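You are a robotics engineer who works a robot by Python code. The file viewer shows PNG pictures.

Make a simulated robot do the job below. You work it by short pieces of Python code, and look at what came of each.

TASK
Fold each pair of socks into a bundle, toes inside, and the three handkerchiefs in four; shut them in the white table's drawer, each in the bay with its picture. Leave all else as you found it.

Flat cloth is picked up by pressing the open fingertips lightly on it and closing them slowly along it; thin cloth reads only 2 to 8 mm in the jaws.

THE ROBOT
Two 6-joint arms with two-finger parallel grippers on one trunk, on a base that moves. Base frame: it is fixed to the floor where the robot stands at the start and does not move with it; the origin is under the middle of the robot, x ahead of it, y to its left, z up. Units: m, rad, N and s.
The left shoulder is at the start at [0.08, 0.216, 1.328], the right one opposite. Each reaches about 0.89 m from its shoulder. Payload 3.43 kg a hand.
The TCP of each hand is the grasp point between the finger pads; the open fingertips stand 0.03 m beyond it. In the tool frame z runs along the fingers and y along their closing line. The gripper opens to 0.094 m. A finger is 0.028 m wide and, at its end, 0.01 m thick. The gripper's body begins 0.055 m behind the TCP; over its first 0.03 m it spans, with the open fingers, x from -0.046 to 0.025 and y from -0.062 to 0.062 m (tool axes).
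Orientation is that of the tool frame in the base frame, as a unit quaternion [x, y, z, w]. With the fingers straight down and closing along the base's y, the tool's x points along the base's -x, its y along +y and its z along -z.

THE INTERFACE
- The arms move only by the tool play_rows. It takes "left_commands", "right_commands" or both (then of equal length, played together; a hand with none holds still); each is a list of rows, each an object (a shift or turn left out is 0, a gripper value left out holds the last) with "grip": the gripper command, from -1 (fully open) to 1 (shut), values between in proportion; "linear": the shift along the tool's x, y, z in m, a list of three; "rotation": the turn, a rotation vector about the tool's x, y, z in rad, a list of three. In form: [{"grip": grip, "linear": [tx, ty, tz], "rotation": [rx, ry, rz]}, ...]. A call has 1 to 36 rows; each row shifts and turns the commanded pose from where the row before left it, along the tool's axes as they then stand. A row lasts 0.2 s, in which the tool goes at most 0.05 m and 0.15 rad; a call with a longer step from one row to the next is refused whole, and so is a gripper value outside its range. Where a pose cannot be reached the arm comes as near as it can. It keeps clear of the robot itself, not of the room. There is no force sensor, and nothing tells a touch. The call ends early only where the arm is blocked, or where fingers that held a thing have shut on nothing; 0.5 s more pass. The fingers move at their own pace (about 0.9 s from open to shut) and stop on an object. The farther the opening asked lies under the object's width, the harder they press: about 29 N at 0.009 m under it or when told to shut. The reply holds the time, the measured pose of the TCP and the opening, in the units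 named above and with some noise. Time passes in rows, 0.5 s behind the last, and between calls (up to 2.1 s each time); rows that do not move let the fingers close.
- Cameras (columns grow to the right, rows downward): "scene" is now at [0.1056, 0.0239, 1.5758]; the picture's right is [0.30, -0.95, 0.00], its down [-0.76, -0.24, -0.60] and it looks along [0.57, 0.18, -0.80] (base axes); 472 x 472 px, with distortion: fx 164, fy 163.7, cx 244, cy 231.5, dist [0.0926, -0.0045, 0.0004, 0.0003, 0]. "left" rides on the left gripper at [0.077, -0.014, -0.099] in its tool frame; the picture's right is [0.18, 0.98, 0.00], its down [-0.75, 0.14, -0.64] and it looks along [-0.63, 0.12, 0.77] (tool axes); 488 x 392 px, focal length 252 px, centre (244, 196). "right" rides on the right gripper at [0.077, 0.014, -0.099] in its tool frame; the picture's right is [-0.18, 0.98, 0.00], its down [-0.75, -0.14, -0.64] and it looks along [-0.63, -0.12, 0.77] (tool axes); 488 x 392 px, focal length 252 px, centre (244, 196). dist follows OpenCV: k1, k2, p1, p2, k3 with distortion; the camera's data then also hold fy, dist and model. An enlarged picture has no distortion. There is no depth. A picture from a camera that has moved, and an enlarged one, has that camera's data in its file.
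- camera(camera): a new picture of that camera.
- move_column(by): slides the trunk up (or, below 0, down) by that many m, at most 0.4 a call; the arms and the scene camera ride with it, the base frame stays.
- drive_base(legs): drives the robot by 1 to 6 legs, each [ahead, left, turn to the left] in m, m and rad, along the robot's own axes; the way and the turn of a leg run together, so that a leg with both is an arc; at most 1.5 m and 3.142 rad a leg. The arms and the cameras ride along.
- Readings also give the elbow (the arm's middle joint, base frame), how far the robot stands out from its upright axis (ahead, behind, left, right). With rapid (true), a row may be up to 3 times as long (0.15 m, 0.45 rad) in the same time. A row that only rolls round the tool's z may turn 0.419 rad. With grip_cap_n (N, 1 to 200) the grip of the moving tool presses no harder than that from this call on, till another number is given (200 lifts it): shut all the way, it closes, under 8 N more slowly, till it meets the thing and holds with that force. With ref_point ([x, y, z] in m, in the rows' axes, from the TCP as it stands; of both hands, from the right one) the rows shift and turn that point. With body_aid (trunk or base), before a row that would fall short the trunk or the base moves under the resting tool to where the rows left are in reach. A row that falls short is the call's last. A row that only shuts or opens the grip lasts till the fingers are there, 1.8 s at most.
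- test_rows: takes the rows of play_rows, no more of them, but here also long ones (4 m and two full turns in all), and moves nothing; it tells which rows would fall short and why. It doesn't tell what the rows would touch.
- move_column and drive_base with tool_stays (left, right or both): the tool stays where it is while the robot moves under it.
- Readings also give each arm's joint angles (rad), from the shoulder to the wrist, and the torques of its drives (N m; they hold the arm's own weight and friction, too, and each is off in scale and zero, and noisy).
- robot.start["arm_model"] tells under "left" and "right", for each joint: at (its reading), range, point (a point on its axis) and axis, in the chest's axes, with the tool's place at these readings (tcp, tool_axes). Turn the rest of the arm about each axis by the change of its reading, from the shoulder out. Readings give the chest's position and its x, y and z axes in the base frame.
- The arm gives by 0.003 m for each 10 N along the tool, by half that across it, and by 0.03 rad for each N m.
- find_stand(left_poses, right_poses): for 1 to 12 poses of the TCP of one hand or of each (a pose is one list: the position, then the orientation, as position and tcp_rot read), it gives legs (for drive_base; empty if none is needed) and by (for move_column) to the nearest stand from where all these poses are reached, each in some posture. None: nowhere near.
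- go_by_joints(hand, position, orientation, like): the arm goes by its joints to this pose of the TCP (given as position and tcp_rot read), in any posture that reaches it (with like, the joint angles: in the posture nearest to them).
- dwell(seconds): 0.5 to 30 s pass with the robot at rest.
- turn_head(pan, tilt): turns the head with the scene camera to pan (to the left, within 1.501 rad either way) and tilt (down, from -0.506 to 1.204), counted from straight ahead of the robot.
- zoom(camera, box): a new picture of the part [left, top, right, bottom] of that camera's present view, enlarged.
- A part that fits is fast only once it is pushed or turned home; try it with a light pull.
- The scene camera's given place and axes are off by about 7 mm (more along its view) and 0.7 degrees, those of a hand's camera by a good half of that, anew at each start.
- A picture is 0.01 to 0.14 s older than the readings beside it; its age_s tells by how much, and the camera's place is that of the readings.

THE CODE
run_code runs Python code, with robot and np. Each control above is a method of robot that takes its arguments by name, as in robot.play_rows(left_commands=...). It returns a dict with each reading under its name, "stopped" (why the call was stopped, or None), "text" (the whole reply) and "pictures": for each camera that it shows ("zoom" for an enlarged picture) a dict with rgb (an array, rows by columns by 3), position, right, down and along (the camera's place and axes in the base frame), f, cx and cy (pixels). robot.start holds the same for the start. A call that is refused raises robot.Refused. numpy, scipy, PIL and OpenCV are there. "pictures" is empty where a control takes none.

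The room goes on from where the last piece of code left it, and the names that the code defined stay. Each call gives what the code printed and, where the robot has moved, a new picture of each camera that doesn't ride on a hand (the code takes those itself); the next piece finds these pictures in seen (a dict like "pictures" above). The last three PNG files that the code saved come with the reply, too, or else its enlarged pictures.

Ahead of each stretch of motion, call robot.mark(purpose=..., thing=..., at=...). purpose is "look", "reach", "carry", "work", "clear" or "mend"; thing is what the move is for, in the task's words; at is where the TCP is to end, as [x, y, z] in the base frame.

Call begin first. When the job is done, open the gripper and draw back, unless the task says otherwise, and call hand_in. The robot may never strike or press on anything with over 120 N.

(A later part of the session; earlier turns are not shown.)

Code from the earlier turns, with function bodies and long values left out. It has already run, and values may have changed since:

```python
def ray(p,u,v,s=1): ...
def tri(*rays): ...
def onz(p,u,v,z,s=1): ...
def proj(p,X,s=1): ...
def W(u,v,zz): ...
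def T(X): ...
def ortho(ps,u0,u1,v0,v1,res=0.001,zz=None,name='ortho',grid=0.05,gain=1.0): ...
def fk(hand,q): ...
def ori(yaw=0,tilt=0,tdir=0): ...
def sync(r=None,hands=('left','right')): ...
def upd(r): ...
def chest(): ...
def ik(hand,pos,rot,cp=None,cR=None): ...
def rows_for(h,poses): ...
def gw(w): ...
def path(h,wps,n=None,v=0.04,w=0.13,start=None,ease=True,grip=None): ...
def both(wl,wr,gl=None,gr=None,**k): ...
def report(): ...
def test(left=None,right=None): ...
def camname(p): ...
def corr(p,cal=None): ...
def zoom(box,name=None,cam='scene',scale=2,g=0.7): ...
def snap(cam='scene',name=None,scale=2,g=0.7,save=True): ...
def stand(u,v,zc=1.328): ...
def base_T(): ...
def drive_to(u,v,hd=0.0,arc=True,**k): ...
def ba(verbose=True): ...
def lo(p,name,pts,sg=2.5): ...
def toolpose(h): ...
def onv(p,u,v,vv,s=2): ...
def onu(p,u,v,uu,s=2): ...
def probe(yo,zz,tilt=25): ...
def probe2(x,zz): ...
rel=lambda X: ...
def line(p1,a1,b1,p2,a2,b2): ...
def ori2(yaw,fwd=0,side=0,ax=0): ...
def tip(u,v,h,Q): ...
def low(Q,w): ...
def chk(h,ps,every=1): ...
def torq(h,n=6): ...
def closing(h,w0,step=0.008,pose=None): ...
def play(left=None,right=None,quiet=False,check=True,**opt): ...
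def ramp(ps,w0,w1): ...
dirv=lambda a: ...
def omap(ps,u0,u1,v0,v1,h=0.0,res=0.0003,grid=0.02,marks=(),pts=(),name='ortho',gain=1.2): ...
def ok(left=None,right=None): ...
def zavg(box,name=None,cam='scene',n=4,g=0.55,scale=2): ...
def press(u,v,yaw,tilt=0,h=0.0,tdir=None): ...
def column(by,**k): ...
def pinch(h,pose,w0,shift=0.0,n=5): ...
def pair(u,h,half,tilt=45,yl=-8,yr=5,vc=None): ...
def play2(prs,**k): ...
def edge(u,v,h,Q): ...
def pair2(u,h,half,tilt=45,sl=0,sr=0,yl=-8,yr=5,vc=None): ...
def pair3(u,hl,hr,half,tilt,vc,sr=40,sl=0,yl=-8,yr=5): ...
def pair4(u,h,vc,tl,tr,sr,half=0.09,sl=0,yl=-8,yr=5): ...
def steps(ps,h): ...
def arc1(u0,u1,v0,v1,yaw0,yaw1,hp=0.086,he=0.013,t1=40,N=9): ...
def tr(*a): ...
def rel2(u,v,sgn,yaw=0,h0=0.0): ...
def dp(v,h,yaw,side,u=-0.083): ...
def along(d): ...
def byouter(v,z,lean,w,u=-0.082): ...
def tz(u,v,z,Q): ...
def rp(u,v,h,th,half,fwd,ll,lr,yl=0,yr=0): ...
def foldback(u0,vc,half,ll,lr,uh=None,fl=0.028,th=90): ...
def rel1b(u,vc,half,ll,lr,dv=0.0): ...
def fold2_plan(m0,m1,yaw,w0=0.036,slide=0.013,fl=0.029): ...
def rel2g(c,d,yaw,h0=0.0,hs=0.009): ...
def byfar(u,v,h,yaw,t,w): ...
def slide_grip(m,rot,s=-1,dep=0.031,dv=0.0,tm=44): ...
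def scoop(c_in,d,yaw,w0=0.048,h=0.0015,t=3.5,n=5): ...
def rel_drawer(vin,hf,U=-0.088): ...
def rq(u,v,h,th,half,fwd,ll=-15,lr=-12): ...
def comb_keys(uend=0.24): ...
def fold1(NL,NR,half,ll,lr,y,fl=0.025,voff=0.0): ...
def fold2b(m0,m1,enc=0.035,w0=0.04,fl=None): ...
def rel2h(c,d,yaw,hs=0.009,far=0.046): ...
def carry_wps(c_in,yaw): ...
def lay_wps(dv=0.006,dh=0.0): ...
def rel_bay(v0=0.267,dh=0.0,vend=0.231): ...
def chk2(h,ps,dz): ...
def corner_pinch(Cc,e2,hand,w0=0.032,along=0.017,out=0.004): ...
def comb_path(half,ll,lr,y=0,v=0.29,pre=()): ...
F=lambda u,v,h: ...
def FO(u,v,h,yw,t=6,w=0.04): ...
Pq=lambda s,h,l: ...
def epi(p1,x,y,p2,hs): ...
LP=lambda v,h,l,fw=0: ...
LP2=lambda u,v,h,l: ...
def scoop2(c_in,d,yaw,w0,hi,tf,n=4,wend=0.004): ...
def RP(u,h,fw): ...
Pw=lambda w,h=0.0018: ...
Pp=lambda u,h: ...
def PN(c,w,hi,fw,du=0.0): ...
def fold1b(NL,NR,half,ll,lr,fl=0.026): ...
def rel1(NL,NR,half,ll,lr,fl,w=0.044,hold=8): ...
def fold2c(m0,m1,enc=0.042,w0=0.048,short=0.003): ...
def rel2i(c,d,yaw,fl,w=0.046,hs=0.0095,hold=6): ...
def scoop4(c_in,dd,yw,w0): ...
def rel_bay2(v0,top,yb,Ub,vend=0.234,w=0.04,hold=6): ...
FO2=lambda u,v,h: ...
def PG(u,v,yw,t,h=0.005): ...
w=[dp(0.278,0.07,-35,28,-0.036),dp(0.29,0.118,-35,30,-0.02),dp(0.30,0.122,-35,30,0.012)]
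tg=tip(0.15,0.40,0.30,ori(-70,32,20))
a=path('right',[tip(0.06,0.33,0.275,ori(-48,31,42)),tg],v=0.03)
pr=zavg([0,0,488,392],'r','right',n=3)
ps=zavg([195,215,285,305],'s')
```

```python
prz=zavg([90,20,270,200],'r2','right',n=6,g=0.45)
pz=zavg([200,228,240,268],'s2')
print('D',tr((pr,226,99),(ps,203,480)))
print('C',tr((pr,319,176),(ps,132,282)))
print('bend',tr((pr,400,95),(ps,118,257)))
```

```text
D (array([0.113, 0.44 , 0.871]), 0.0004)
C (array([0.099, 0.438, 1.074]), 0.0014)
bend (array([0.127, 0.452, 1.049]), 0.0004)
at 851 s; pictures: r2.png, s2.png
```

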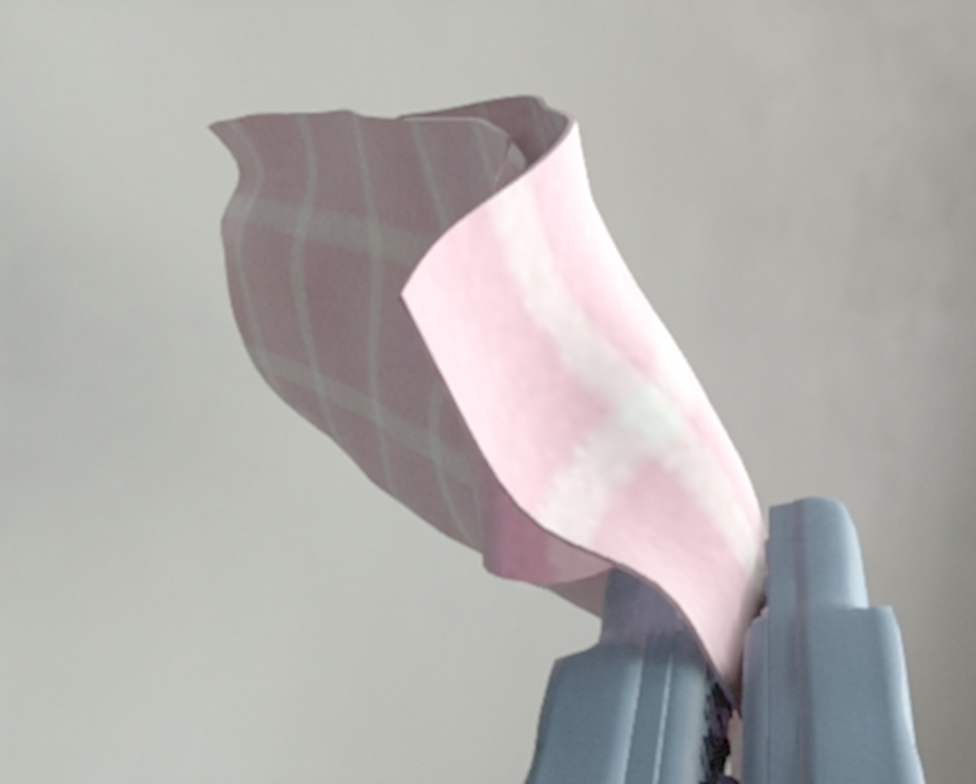

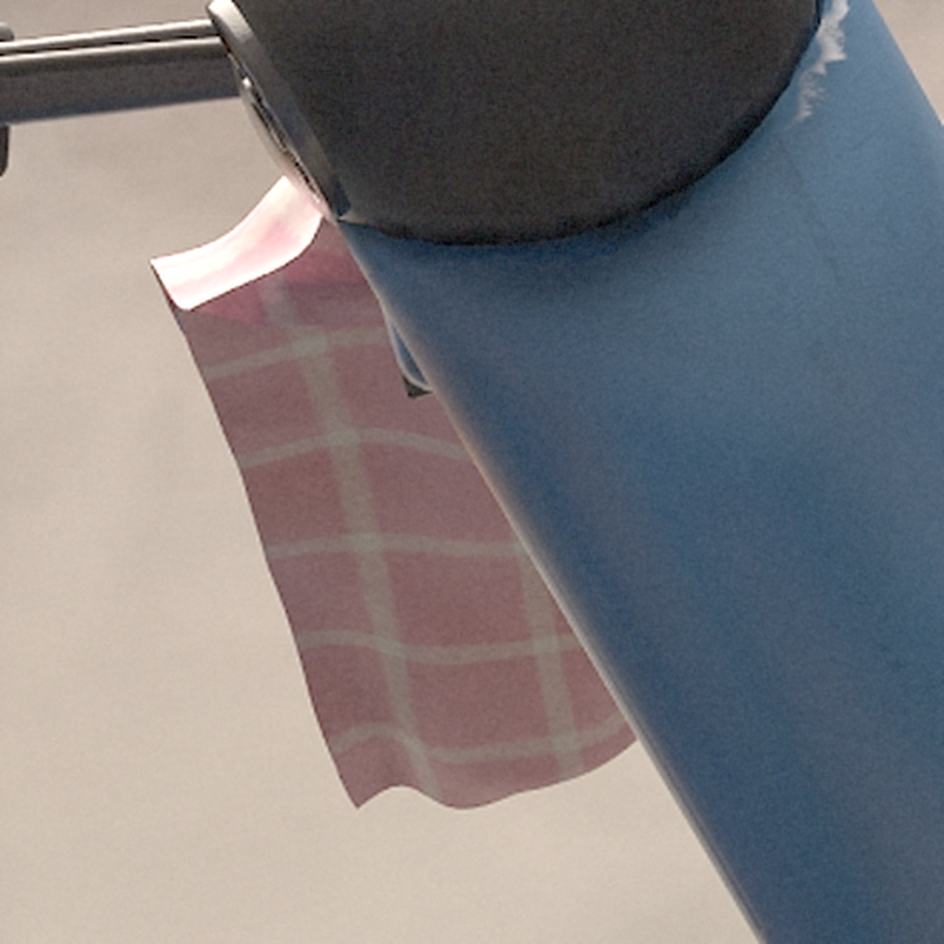

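```python
Ub=-0.087
w0_=[tip(0.04,0.30,0.26,ori(-38,30,52)),dp(0.215,0.222,-8,28,-0.07),dp(0.192,0.185,0,26,Ub),dp(0.188,0.15,0,22,Ub)]
a=path('right',w0_,v=0.022); print(len(a),ok(None,a)); chk('right',a,2)
w1_=[dp(0.19,0.118,0,20,Ub),dp(0.24,0.105,0,16,Ub),dp(0.31,0.07,0,12,Ub),dp(0.355,0.03,0,10,Ub),dp(0.345,-0.005,0,14,Ub),dp(0.32,-0.015,0,22,Ub),dp(0.285,-0.04,0,26,Ub),dp(0.265,-0.078,0,22,Ub)]
b=path('right',w1_,v=0.02,start=w0_[-1]); print(len(b),ok(None,a[::2]+b)); chk('right',b,3)
```

```text
18 (True, 'every row is in reach')
0 [0.128 0.387 1.081] [-0.67  0.35  1.91  0.15 -1.72 -1.79] 0.455 el [-0.18  0.18  1.08]
2 [0.099 0.355 1.07 ] [-0.61  0.24  2.05  0.04 -1.74 -1.62] 0.418 el [-0.21  0.15  1.06]
4 [0.069 0.325 1.058] [-0.54  0.13  2.16 -0.08 -1.76 -1.44] 0.387 el [-0.24  0.12  1.05]
6 [0.039 0.296 1.047] [-0.46  0.02  2.25 -0.2  -1.78 -1.26] 0.361 el [-0.27  0.1   1.05]
8 [0.006 0.267 1.036] [-0.37 -0.08  2.33 -0.31 -1.81 -1.06] 0.34 el [-0.3   0.08  1.04]
10 [-0.031  0.238  1.027] [-0.27 -0.18  2.39 -0.41 -1.86 -0.84] 0.32 el [-0.33  0.07  1.05]
12 [-0.062  0.212  1.014] [-0.17 -0.26  2.42 -0.49 -1.92 -0.61] 0.312 el [-0.36  0.07  1.05]
14 [-0.083  0.186  0.989] [-0.07 -0.32  2.39 -0.5  -1.95 -0.35] 0.322 el [-0.38  0.07  1.05]
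16 [-0.087  0.177  0.947] [-0.08 -0.35  2.29 -0.43 -1.88 -0.22] 0.35 el [-0.4   0.07  1.06]
17 [-0.087  0.177  0.936] [-0.09 -0.36  2.26 -0.4  -1.85 -0.22] 0.358 el [-0.4   0.07  1.06]
21 (True, 'every row is in reach')
0 [-0.087  0.177  0.924] [-0.1  -0.36  2.23 -0.38 -1.81 -0.21] 0.367 el [-0.4   0.07  1.06]
3 [-0.087  0.211  0.896] [-0.31 -0.34  2.15 -0.29 -1.7  -0.37] 0.392 el [-0.39  0.05  1.05]
6 [-0.087  0.268  0.877] [-0.56 -0.26  2.04 -0.21 -1.64 -0.59] 0.422 el [-0.36  0.05  1.05]
9 [-0.087  0.319  0.849] [-0.73 -0.17  1.87 -0.15 -1.57 -0.75] 0.466 el [-0.32  0.06  1.04]
12 [-0.087  0.348  0.806] [-0.8  -0.1   1.67 -0.14 -1.43 -0.8 ] 0.512 el [-0.31  0.08  1.04]
15 [-0.087  0.308  0.771] [-0.6  -0.21  1.63 -0.34 -1.21 -0.52] 0.522 el [-0.34  0.06  1.05]
18 [-0.087  0.265  0.735] [-0.43 -0.25  1.53 -0.43 -1.13 -0.27] 0.544 el [-0.35  0.06  1.05]
20 [-0.087  0.254  0.708] [-0.42 -0.22  1.42 -0.4  -1.07 -0.25] 0.564 el [-0.35  0.06  1.05]
at 851 s; pictures: scene
```

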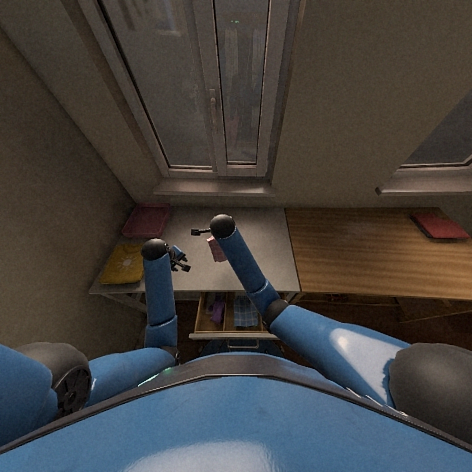

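```python
robot.mark(purpose='carry',thing='pink handkerchief',at=list(w0_[-1][0]))
play(right=a)
pr=zavg([0,0,488,392],'r','right',n=3)
prz=zavg([110,20,330,240],'r2','right',n=6,g=0.45)
ps=zavg([222,275,287,340],'s')
```

```text
left T [0.053  0.58   0.9697] err mm [0.3 0.  0.6] rot 0.009 w 0.044 q [0.215, -0.035, 0.0, 2.121, 0.049, -1.843, 0.681] tq [-0.81, 7.63, -0.08, 6.37, 0.0, 0.24, 0.07]
right T [-0.0858  0.1749  0.9369] err mm [ 1.2 -1.9  1.1] rot 0.002 w 0.009 q [-0.084, -0.351, 0.0, 2.264, 0.401, -1.857, 0.213] tq [-0.09, 0.68, 0.05, 5.63, 0.47, 0.2, 0.11]
t 854.8 chest [-0.3869  0.2937  1.4085] hd 0.004 stopped None
at 855 s; pictures: scene, r.png, r2.png, s.png
```

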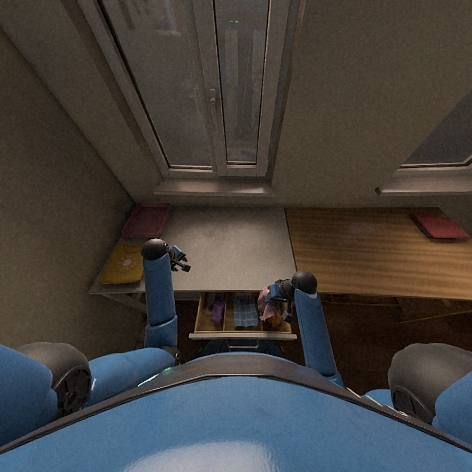

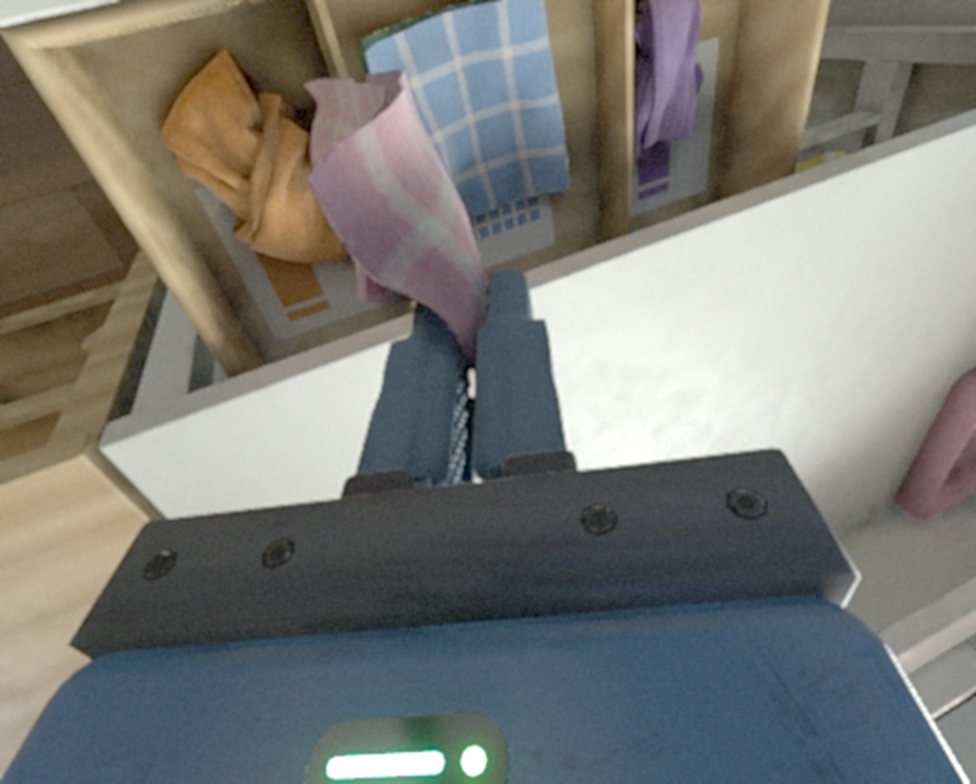

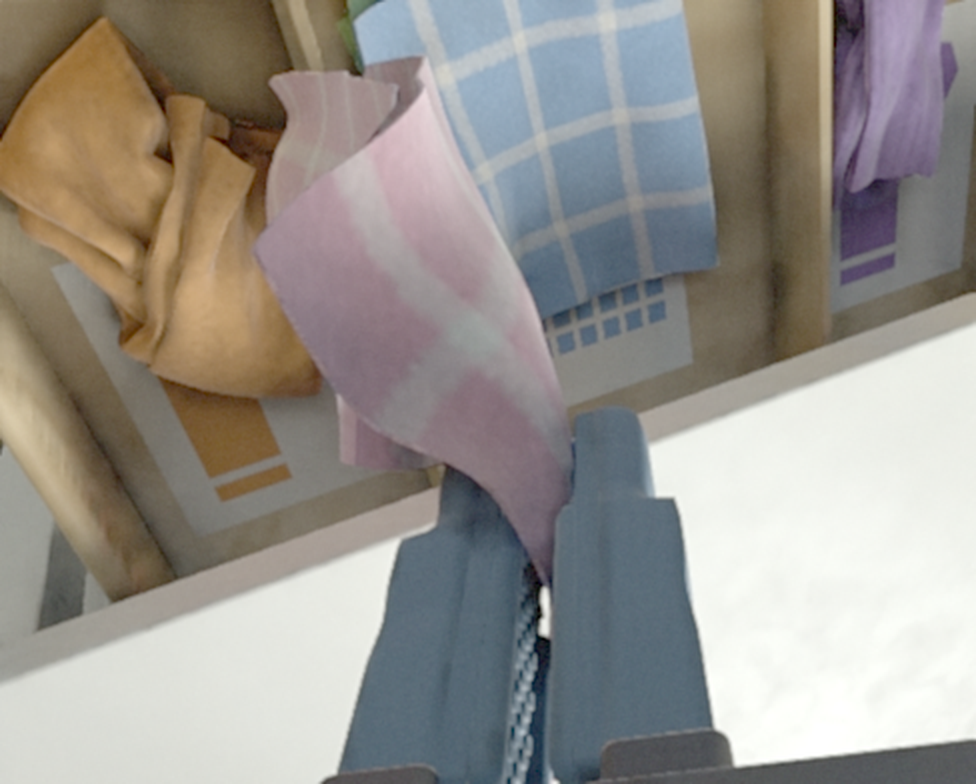

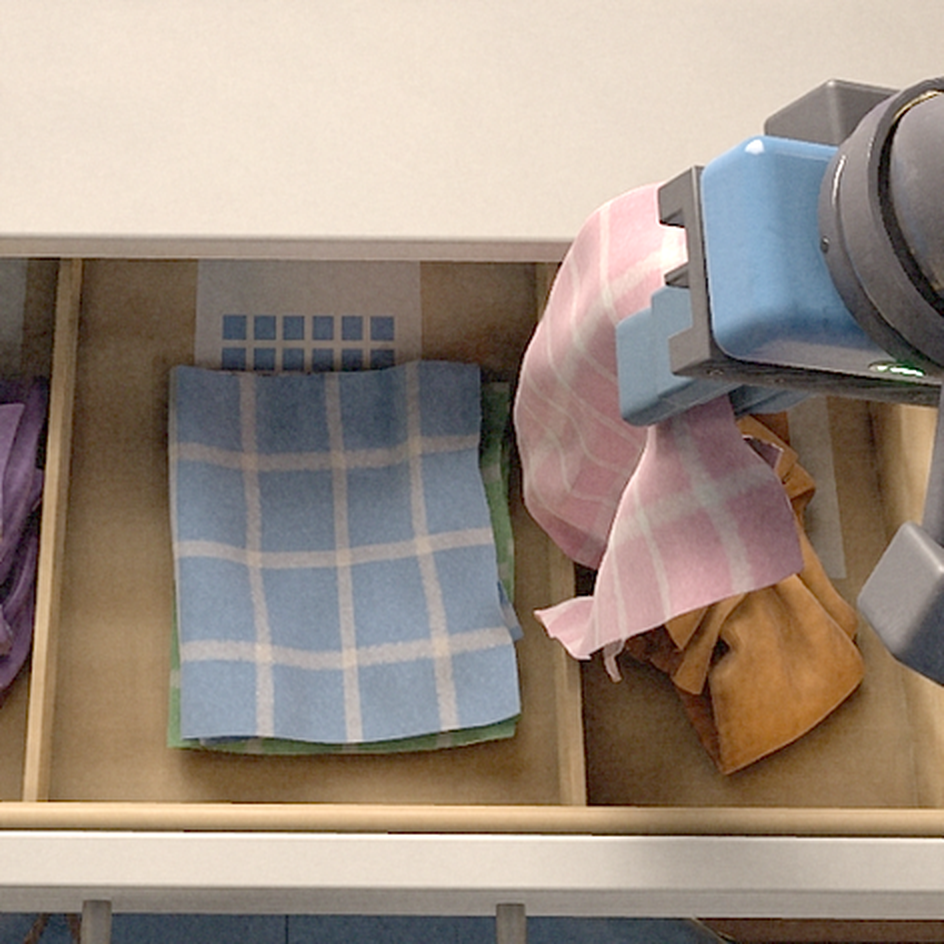

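```python
w=[dp(0.166,0.140,0,21,Ub),dp(0.164,0.122,0,20,Ub),dp(0.17,0.106,0,19,Ub),dp(0.20,0.101,0,17,Ub),dp(0.25,0.092,0,14,Ub),dp(0.30,0.065,0,11,Ub),dp(0.33,0.036,0,9,Ub),dp(0.345,0.018,0,8,Ub)]
a=path('right',w,v=0.014); print(len(a),ok(None,a))
robot.mark(purpose='work',thing='pink handkerchief',at=list(w[-1][0]))
play(right=a)
pr=zavg([0,0,488,392],'r','right',n=3)
prz=zavg([60,20,310,270],'r2','right',n=6,g=0.45)
ps=zavg([215,280,270,335],'s')
```

```text
21 (True, 'every row is in reach')
left T [0.053  0.58   0.9697] err mm [0.3 0.  0.6] rot 0.009 w 0.044 q [0.215, -0.035, 0.0, 2.121, 0.049, -1.843, 0.681] tq [-0.8, 7.59, -0.11, 6.31, 0.03, 0.25, 0.06]
right T [-0.0857  0.3392  0.8061] err mm [ 1.3 -1.6  0.4] rot 0.003 w 0.009 q [-0.81, -0.096, 0.0, 1.674, 0.093, -1.475, 0.812] tq [-0.11, 4.72, -0.12, 6.02, 0.19, 0.31, 0.04]
t 859.6 chest [-0.3869  0.2938  1.4084] hd 0.004 stopped None
at 860 s; pictures: scene, r.png, r2.png, s.png
```

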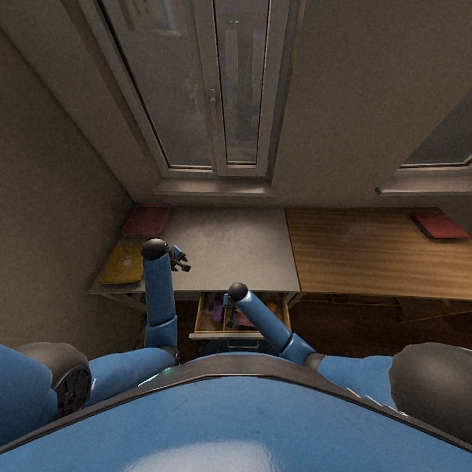

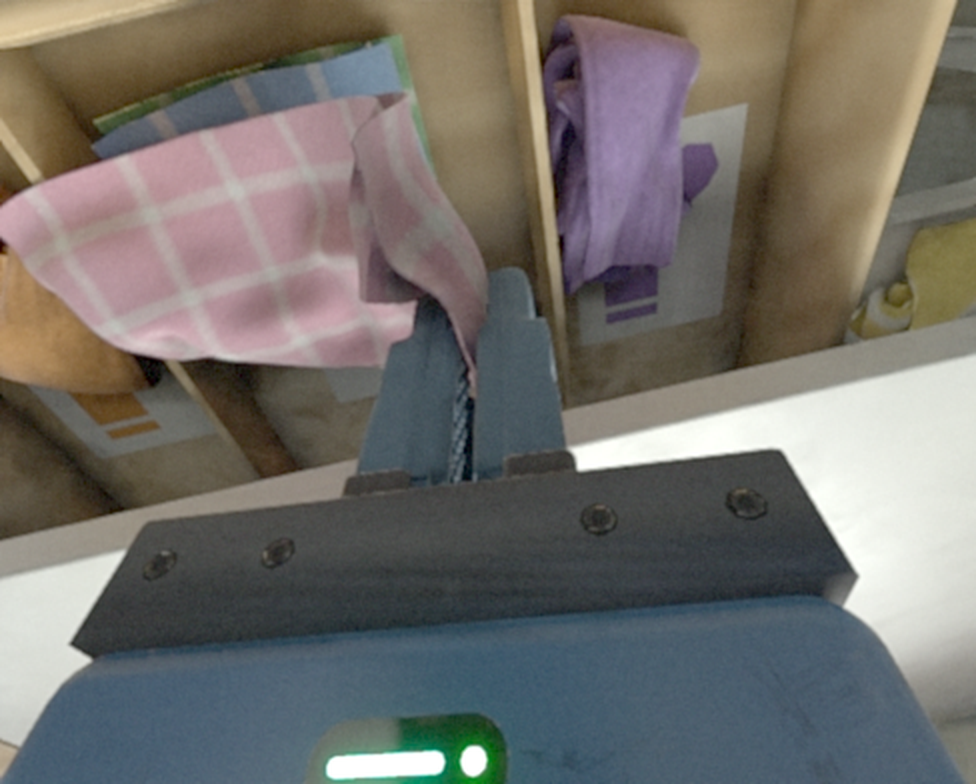

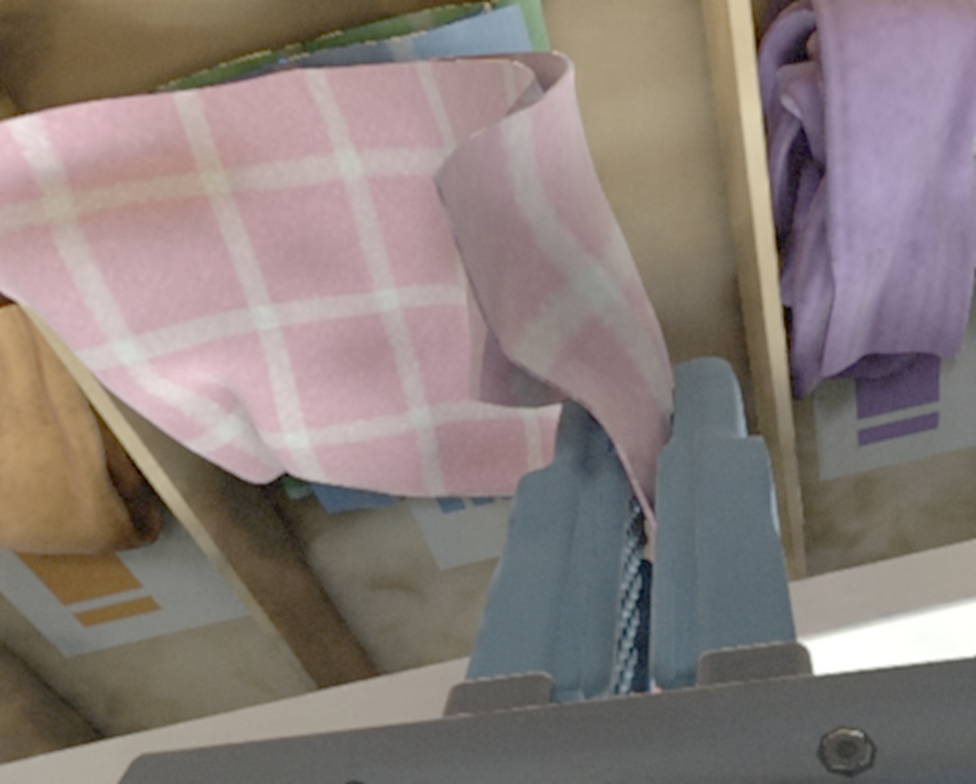

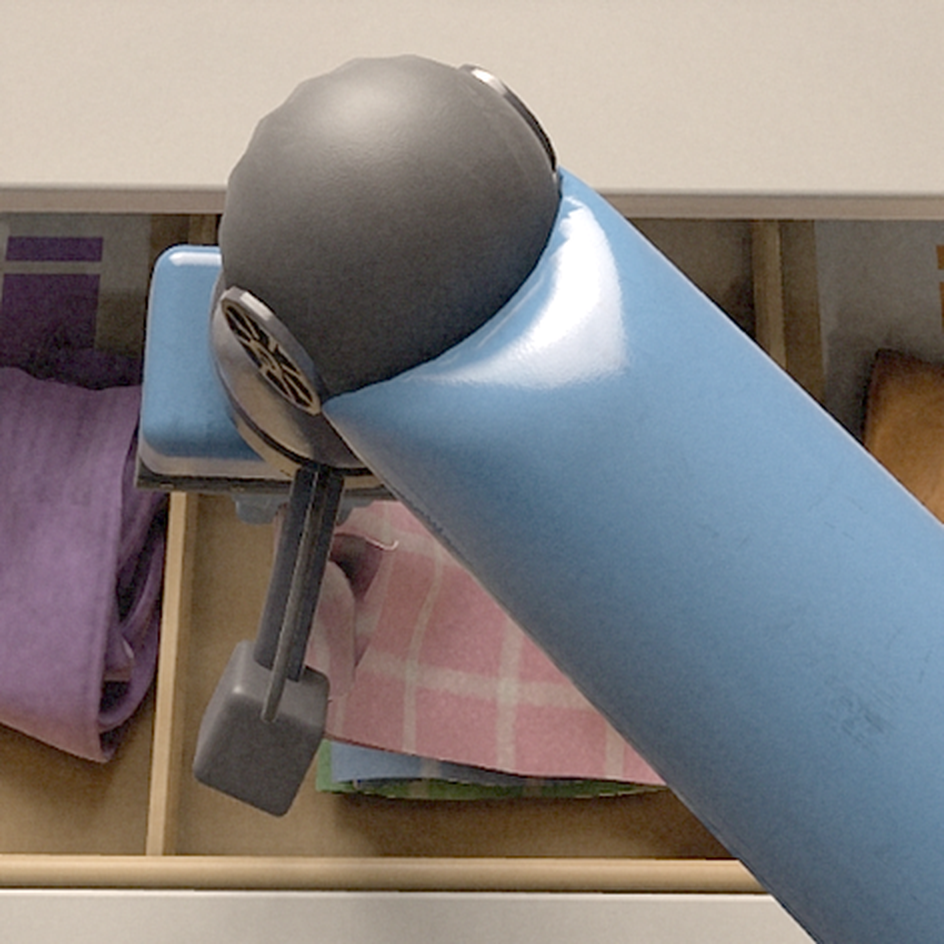

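```python
print('s3/near',tr((pr,232,187),(ps,508,688)))
print('s4/near',tr((pr,307,173),(ps,413,676)))
print('edge s2',tr((pr,121,157),(ps,617,778)),'edge s3',tr((pr,204,131),(ps,508,773)),'edge s4',tr((pr,283,112),(ps,410,755)))
for nm,(x,y) in dict(A=(0,207),s1n=(58,240),s1m=(118,327),far=(180,361),s2n=(150,212),s2m=(190,292),s3m=(272,277),s3f=(315,347),s4m=(338,271)).items():
    o,dv=ray(pr,x,y,2); print(nm,[T(o+dv*(z-o[2])/dv[2]).round(3) for z in (0.694,0.68,0.667)])
f=omap([pr],-0.19,0.0,0.15,0.40,h=-0.088,res=0.0003)
```

```text
s3/near (array([-0.134,  0.281,  0.749]), 0.0033)
s4/near (array([-0.136,  0.308,  0.769]), 0.0017)
edge s2 (array([-0.15 ,  0.25 ,  0.732]), 0.0075) edge s3 (array([-0.152,  0.281,  0.745]), 0.0063) edge s4 (array([-0.152,  0.308,  0.765]), 0.0044)
A [array([-0.131,  0.178,  0.694]), array([-0.129,  0.167,  0.68 ]), array([-0.126,  0.157,  0.667])]
s1n [array([-0.115,  0.189,  0.694]), array([-0.112,  0.179,  0.68 ]), array([-0.109,  0.169,  0.667])]
s1m [array([-0.075,  0.186,  0.694]), array([-0.069,  0.176,  0.68 ]), array([-0.063,  0.166,  0.667])]
far [array([-0.052,  0.201,  0.694]), array([-0.044,  0.191,  0.68 ]), array([-0.037,  0.183,  0.667])]
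s2n [array([-0.117,  0.227,  0.694]), array([-0.114,  0.22 ,  0.68 ]), array([-0.111,  0.213,  0.667])]
s2m [array([-0.083,  0.224,  0.694]), array([-0.077,  0.216,  0.68 ]), array([-0.072,  0.209,  0.667])]
s3m [array([-0.081,  0.259,  0.694]), array([-0.075,  0.254,  0.68 ]), array([-0.07 ,  0.249,  0.667])]
s3f [array([-0.042,  0.263,  0.694]), array([-0.034,  0.257,  0.68 ]), array([-0.027,  0.253,  0.667])]
s4m [array([-0.077,  0.287,  0.694]), array([-0.071,  0.284,  0.68 ]), array([-0.065,  0.28 ,  0.667])]
at 860 s; pictures: ortho.png
```

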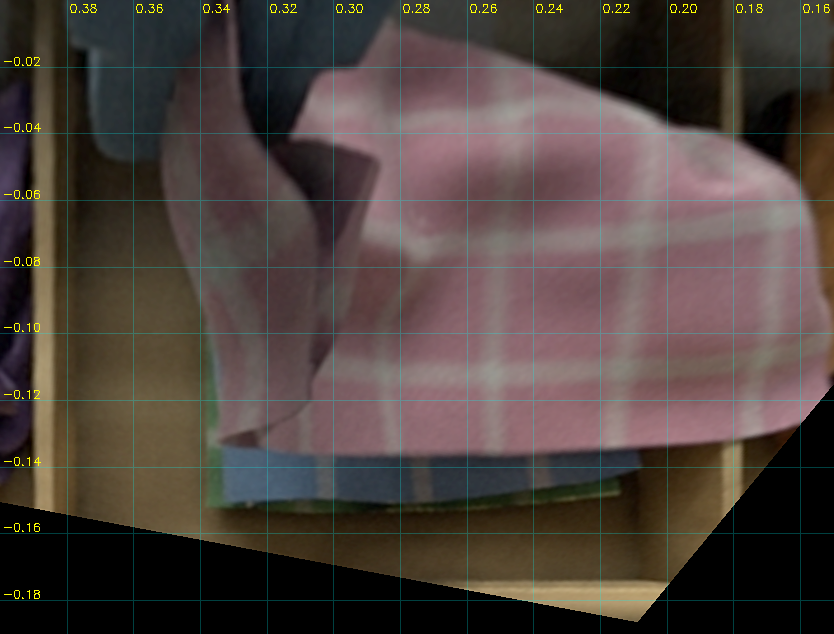

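```python
Rs={'s1':(58,240),'s2':(150,212),'s3':(232,187),'s4':(307,173)}
Ss={'a':(413,676),'b':(508,688),'c':(610,705)}
for k,vv in Rs.items():
    print(k,[(k2,)+tr((pr,*vv),(ps,*v2)) for k2,v2 in Ss.items()])
Re={'e2':(121,157),'e3':(204,131),'e4':(283,112),'e5':(336,98)}
Se={'a':(410,755),'b':(508,773),'c':(617,778)}
for k,vv in Re.items():
    print(k,[(k2,)+tr((pr,*vv),(ps,*v2)) for k2,v2 in Se.items()])
```

```text
s1 [('a', array([-0.152,  0.306,  0.858]), 0.001), ('b', array([-0.147,  0.282,  0.824]), 0.0016), ('c', array([-0.142,  0.254,  0.786]), 0.0051)]
s2 [('a', array([-0.149,  0.306,  0.841]), 0.0006), ('b', array([-0.142,  0.282,  0.796]), 0.0022), ('c', array([-0.134,  0.253,  0.742]), 0.0062)]
s3 [('a', array([-0.145,  0.307,  0.815]), 0.0001), ('b', array([-0.134,  0.281,  0.749]), 0.0033), ('c', array([-0.121,  0.25 ,  0.668]), 0.0081)]
s4 [('a', array([-0.136,  0.308,  0.769]), 0.0017), ('b', array([-0.118,  0.282,  0.665]), 0.0068), ('c', array([-0.096,  0.248,  0.534]), 0.0145)]
e2 [('a', array([-0.161,  0.306,  0.84 ]), 0.0051), ('b', array([-0.157,  0.281,  0.793]), 0.007), ('c', array([-0.15 ,  0.25 ,  0.732]), 0.0075)]
e3 [('a', array([-0.158,  0.307,  0.815]), 0.0046), ('b', array([-0.152,  0.281,  0.745]), 0.0063), ('c', array([-0.141,  0.246,  0.652]), 0.0066)]
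e4 [('a', array([-0.152,  0.308,  0.765]), 0.0044), ('b', array([-0.139,  0.279,  0.645]), 0.006), ('c', array([-0.118,  0.238,  0.469]), 0.006)]
e5 [('a', array([-0.142,  0.309,  0.682]), 0.0037), ('b', array([-0.117,  0.277,  0.461]), 0.0049), ('c', array([-0.069,  0.219,  0.057]), 0.004)]
at 860 s; pictures: none, as the robot has not moved
```

```python
pr=zavg([0,0,300,260],'r','right',n=5,g=0.45)
ps=zavg([228,303,258,333],'s')
print(pr['rgb'].shape)
```

```text
(392, 488, 3)
at 860 s; pictures: r.png, s.png
```

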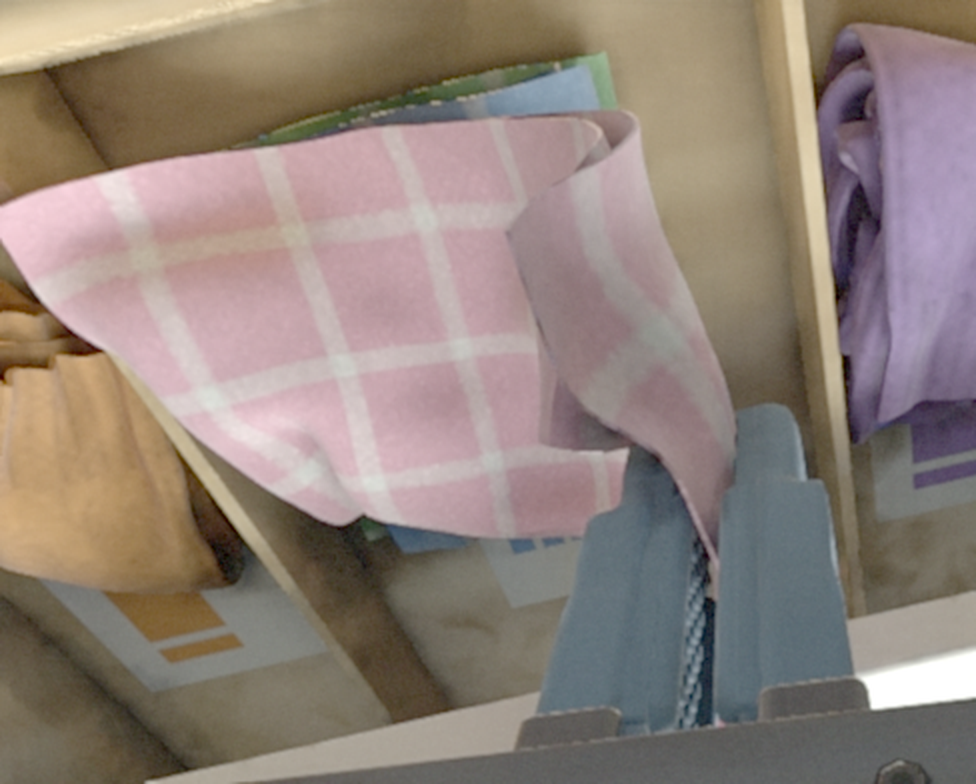

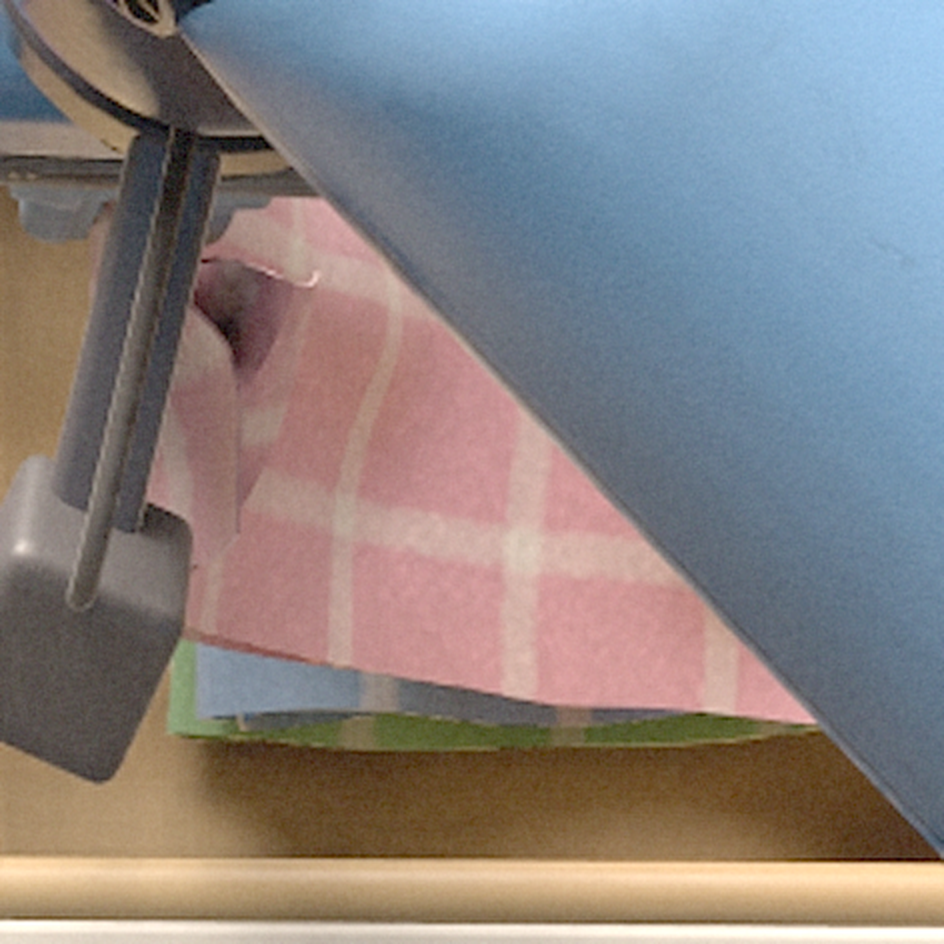

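```python
Rs={'s1':(145,260),'s2':(293,236),'s3':(425,217),'s4':(522,212)}
Ss={'a':(343,519),'b':(524,552)}
for k,vv in Rs.items():
    print(k,[(k2,)+tr((pr,*vv),(ps,*v2)) for k2,v2 in Ss.items()])
Re={'e2':(267,150),'e3':(390,128),'e4':(495,119),'e5':(577,119)}
Se={'z':(208,632),'a':(340,665),'b':(517,697),'c':(720,713)}
for k,vv in Re.items():
    print(k,[(k2,)+tr((pr,*vv),(ps,*v2)) for k2,v2 in Se.items()])
for nm,(x,y) in dict(A=(0,210),s1n=(145,260),s1m=(208,398),s1f=(312,473),far=(340,523),s2m=(343,365),s2f=(374,487),s3m=(461,347),s3f=(492,463),s4f=(600,460)).items():
    o,dv=ray(pr,x,y,2); print(nm,[T(o+dv*(z-o[2])/dv[2]).round(3) for z in (0.71,0.694,0.68,0.667)])
```

```text
s1 [('a', array([-0.153,  0.307,  0.848]), 0.0034), ('b', array([-0.148,  0.281,  0.804]), 0.0016)]
s2 [('a', array([-0.149,  0.307,  0.825]), 0.0031), ('b', array([-0.141,  0.281,  0.761]), 0.001)]
s3 [('a', array([-0.141,  0.308,  0.779]), 0.0023), ('b', array([-0.126,  0.28 ,  0.671]), 0.0006)]
s4 [('a', array([-0.126,  0.309,  0.697]), 0.0001), ('b', array([-0.096,  0.279,  0.504]), 0.0058)]
e2 [('z', array([-0.163,  0.324,  0.862]), 0.0018), ('a', array([-0.161,  0.307,  0.818]), 0.0023), ('b', array([-0.156,  0.281,  0.754]), 0.0022), ('c', array([-0.149,  0.247,  0.668]), 0.0007)]
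e3 [('z', array([-0.161,  0.324,  0.841]), 0.0013), ('a', array([-0.156,  0.308,  0.776]), 0.0014), ('b', array([-0.148,  0.281,  0.672]), 0.0006), ('c', array([-0.134,  0.241,  0.523]), 0.0022)]
e4 [('z', array([-0.156,  0.326,  0.803]), 0.0009), ('a', array([-0.146,  0.309,  0.689]), 0.0005), ('b', array([-0.126,  0.279,  0.486]), 0.0013), ('c', array([-0.089,  0.226,  0.135]), 0.0067)]
e5 [('z', array([-0.144,  0.33 ,  0.714]), 0.0005), ('a', array([-0.116,  0.314,  0.456]), 0.0006), ('b', array([-0.042,  0.273, -0.2  ]), 0.0049), ('c', array([ 0.144,  0.158, -1.819]), 0.0273)]
A [array([-0.152,  0.205,  0.71 ]), array([-0.151,  0.194,  0.694]), array([-0.15 ,  0.185,  0.68 ]), array([-0.149,  0.176,  0.667])]
s1n [array([-0.137,  0.227,  0.71 ]), array([-0.134,  0.217,  0.694]), array([-0.132,  0.209,  0.68 ]), array([-0.131,  0.202,  0.667])]
s1m [array([-0.104,  0.22 ,  0.71 ]), array([-0.099,  0.211,  0.694]), array([-0.095,  0.202,  0.68 ]), array([-0.091,  0.194,  0.667])]
s1f [array([-0.078,  0.233,  0.71 ]), array([-0.071,  0.225,  0.694]), array([-0.065,  0.217,  0.68 ]), array([-0.06 ,  0.21 ,  0.667])]
far [array([-0.062,  0.233,  0.71 ]), array([-0.053,  0.224,  0.694]), array([-0.046,  0.216,  0.68 ]), array([-0.039,  0.209,  0.667])]
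s2m [array([-0.104,  0.256,  0.71 ]), array([-0.099,  0.249,  0.694]), array([-0.095,  0.243,  0.68 ]), array([-0.091,  0.237,  0.667])]
s2f [array([-0.07 ,  0.247,  0.71 ]), array([-0.062,  0.239,  0.694]), array([-0.056,  0.233,  0.68 ]), array([-0.049,  0.226,  0.667])]
s3m [array([-0.102,  0.286,  0.71 ]), array([-0.097,  0.281,  0.694]), array([-0.092,  0.277,  0.68 ]), array([-0.088,  0.273,  0.667])]
s3f [array([-0.069,  0.281,  0.71 ]), array([-0.061,  0.276,  0.694]), array([-0.054,  0.271,  0.68 ]), array([-0.048,  0.267,  0.667])]
s4f [array([-0.062,  0.31 ,  0.71 ]), array([-0.054,  0.307,  0.694]), array([-0.047,  0.305,  0.68 ]), array([-0.04 ,  0.303,  0.667])]
at 860 s; pictures: none, as the robot has not moved
```

```python
w=[dp(0.358,0.018,0,8,Ub),dp(0.371,0.016,0,8,Ub+0.001),dp(0.366,0.002,0,9,Ub+0.001),dp(0.352,-0.010,0,12,Ub+0.001)]
a=path('right',w,v=0.009); print(len(a),ok(None,a))
robot.mark(purpose='work',thing='pink handkerchief',at=list(w[-1][0]))
play(right=a)
pr=zavg([0,0,300,260],'r','right',n=5,g=0.45)
ps=zavg([224,300,258,334],'s')
pr=zavg([0,0,300,260],'r','right',n=5,g=0.45)
f=omap([pr],-0.19,0.0,0.15,0.40,h=-0.088,res=0.0003)
```

```text
8 (True, 'every row is in reach')
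left T [0.0529 0.5801 0.9697] err mm [0.2 0.1 0.6] rot 0.009 w 0.044 q [0.215, -0.035, 0.0, 2.121, 0.049, -1.843, 0.681] tq [-0.87, 7.62, -0.04, 6.4, 0.0, 0.25, 0.06]
right T [-0.0843  0.3431  0.7781] err mm [ 1.7 -2.6  0.8] rot 0.003 w 0.009 q [-0.782, -0.098, 0.0, 1.58, 0.15, -1.335, 0.763] tq [-0.46, 4.79, -0.1, 5.63, 0.12, 0.39, 0.08]
t 862.2 chest [-0.387   0.2938  1.4084] hd 0.004 stopped None
at 862 s; pictures: scene, s.png, r.png, ortho.png
```

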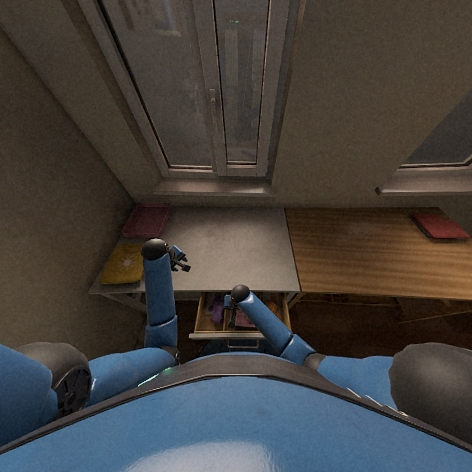

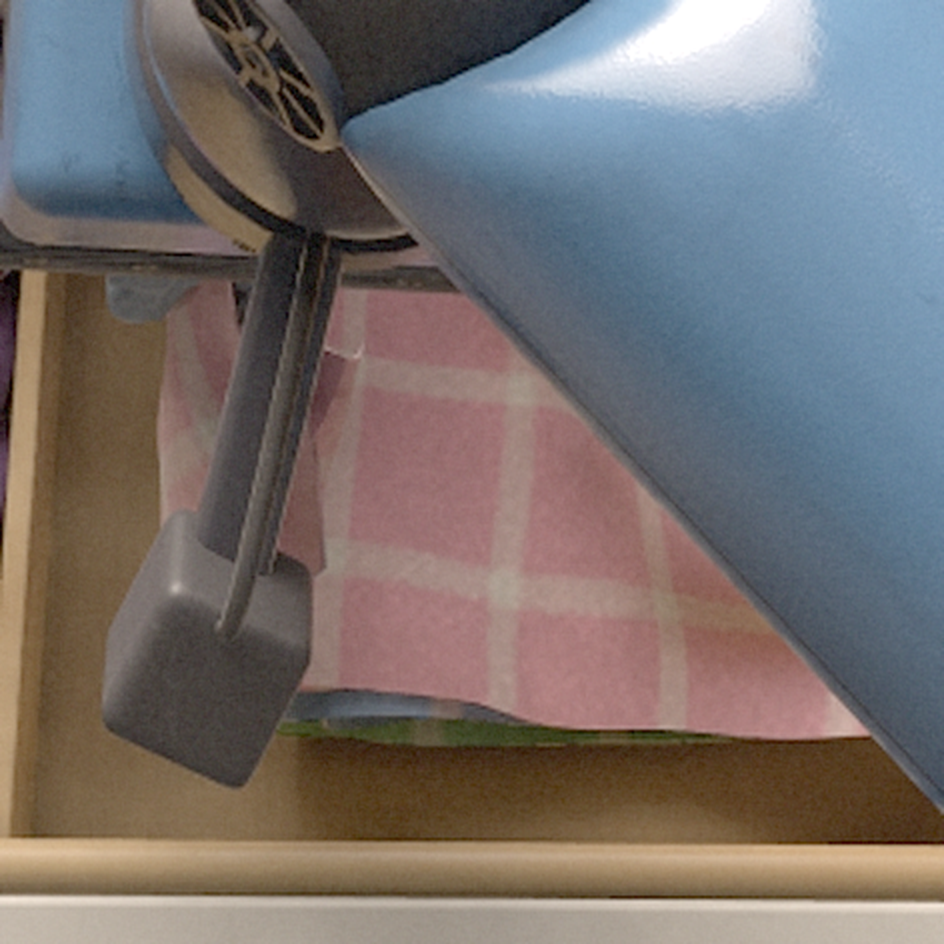

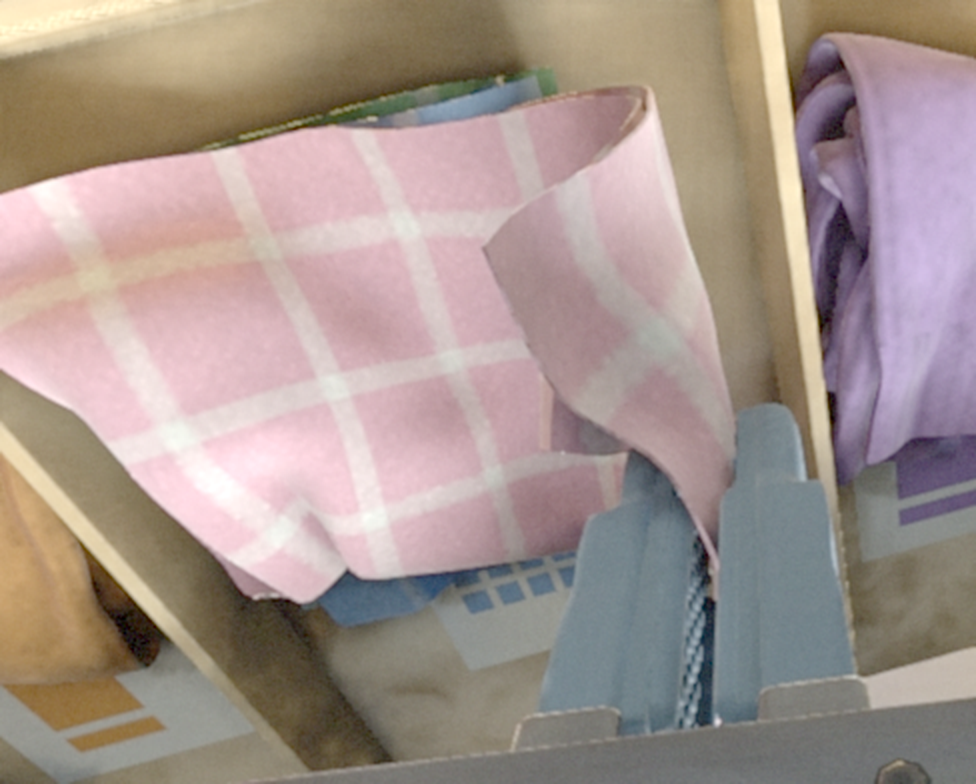

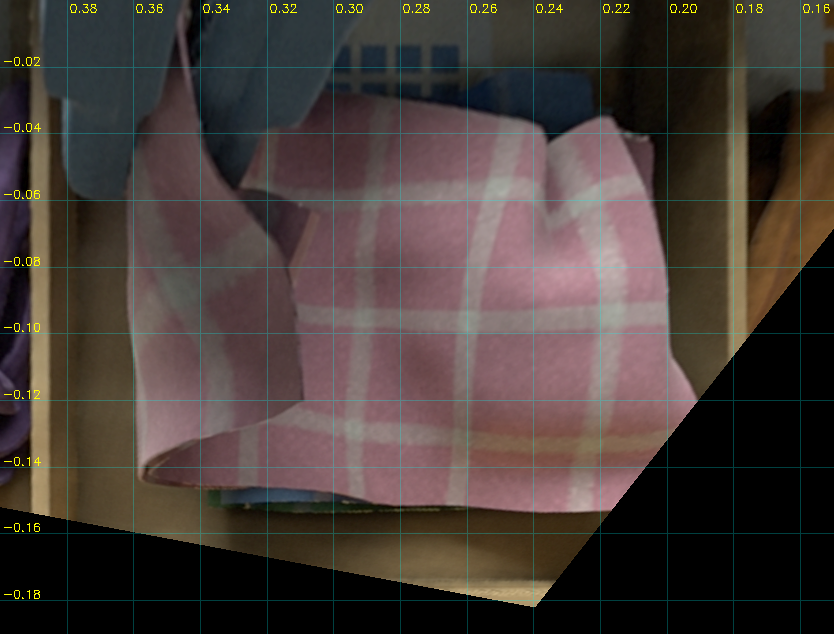

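```python
w=[dp(0.372,0.004,0,6,Ub+0.002),dp(0.388,0.008,0,0,Ub+0.003),dp(0.398,0.006,0,-5,Ub+0.003)]
a=path('right',w,v=0.01); print(len(a),ok(None,a)); chk('right',a,3)
robot.mark(purpose='work',thing='pink handkerchief',at=list(w[-1][0]))
play(right=a)
ps=zavg([224,300,262,338],'s')
pr=zavg([0,0,300,260],'r','right',n=5,g=0.45)
f=omap([pr],-0.19,0.0,0.15,0.40,h=-0.088,res=0.0003)
```

```text
7 (True, 'every row is in reach')
0 [-0.086  0.35   0.781] [-0.81 -0.08  1.58 -0.13 -1.35 -0.79] 0.533 el [-0.3   0.08  1.04]
3 [-0.085  0.376  0.794] [-0.9   0.02  1.52 -0.04 -1.48 -0.91] 0.546 el [-0.28  0.11  1.05]
6 [-0.084  0.401  0.794] [-0.99  0.15  1.35  0.05 -1.58 -0.99] 0.577 el [-0.26  0.16  1.06]
left T [0.0529 0.5802 0.9696] err mm [0.2 0.2 0.5] rot 0.009 w 0.044 q [0.215, -0.035, 0.0, 2.121, 0.049, -1.843, 0.681] tq [-0.68, 7.63, -0.06, 6.32, 0.04, 0.25, 0.05]
right T [-0.0829  0.3985  0.7948] err mm [ 1.1 -2.1  0.9] rot 0.004 w 0.009 q [-0.983, 0.15, 0.0, 1.358, -0.049, -1.585, 0.986] tq [0.1, 8.51, -0.14, 5.5, 0.07, 0.14, 0.01]
t 864.1 chest [-0.387   0.294   1.4084] hd 0.004 stopped None
at 864 s; pictures: scene, s.png, r.png, ortho.png
```

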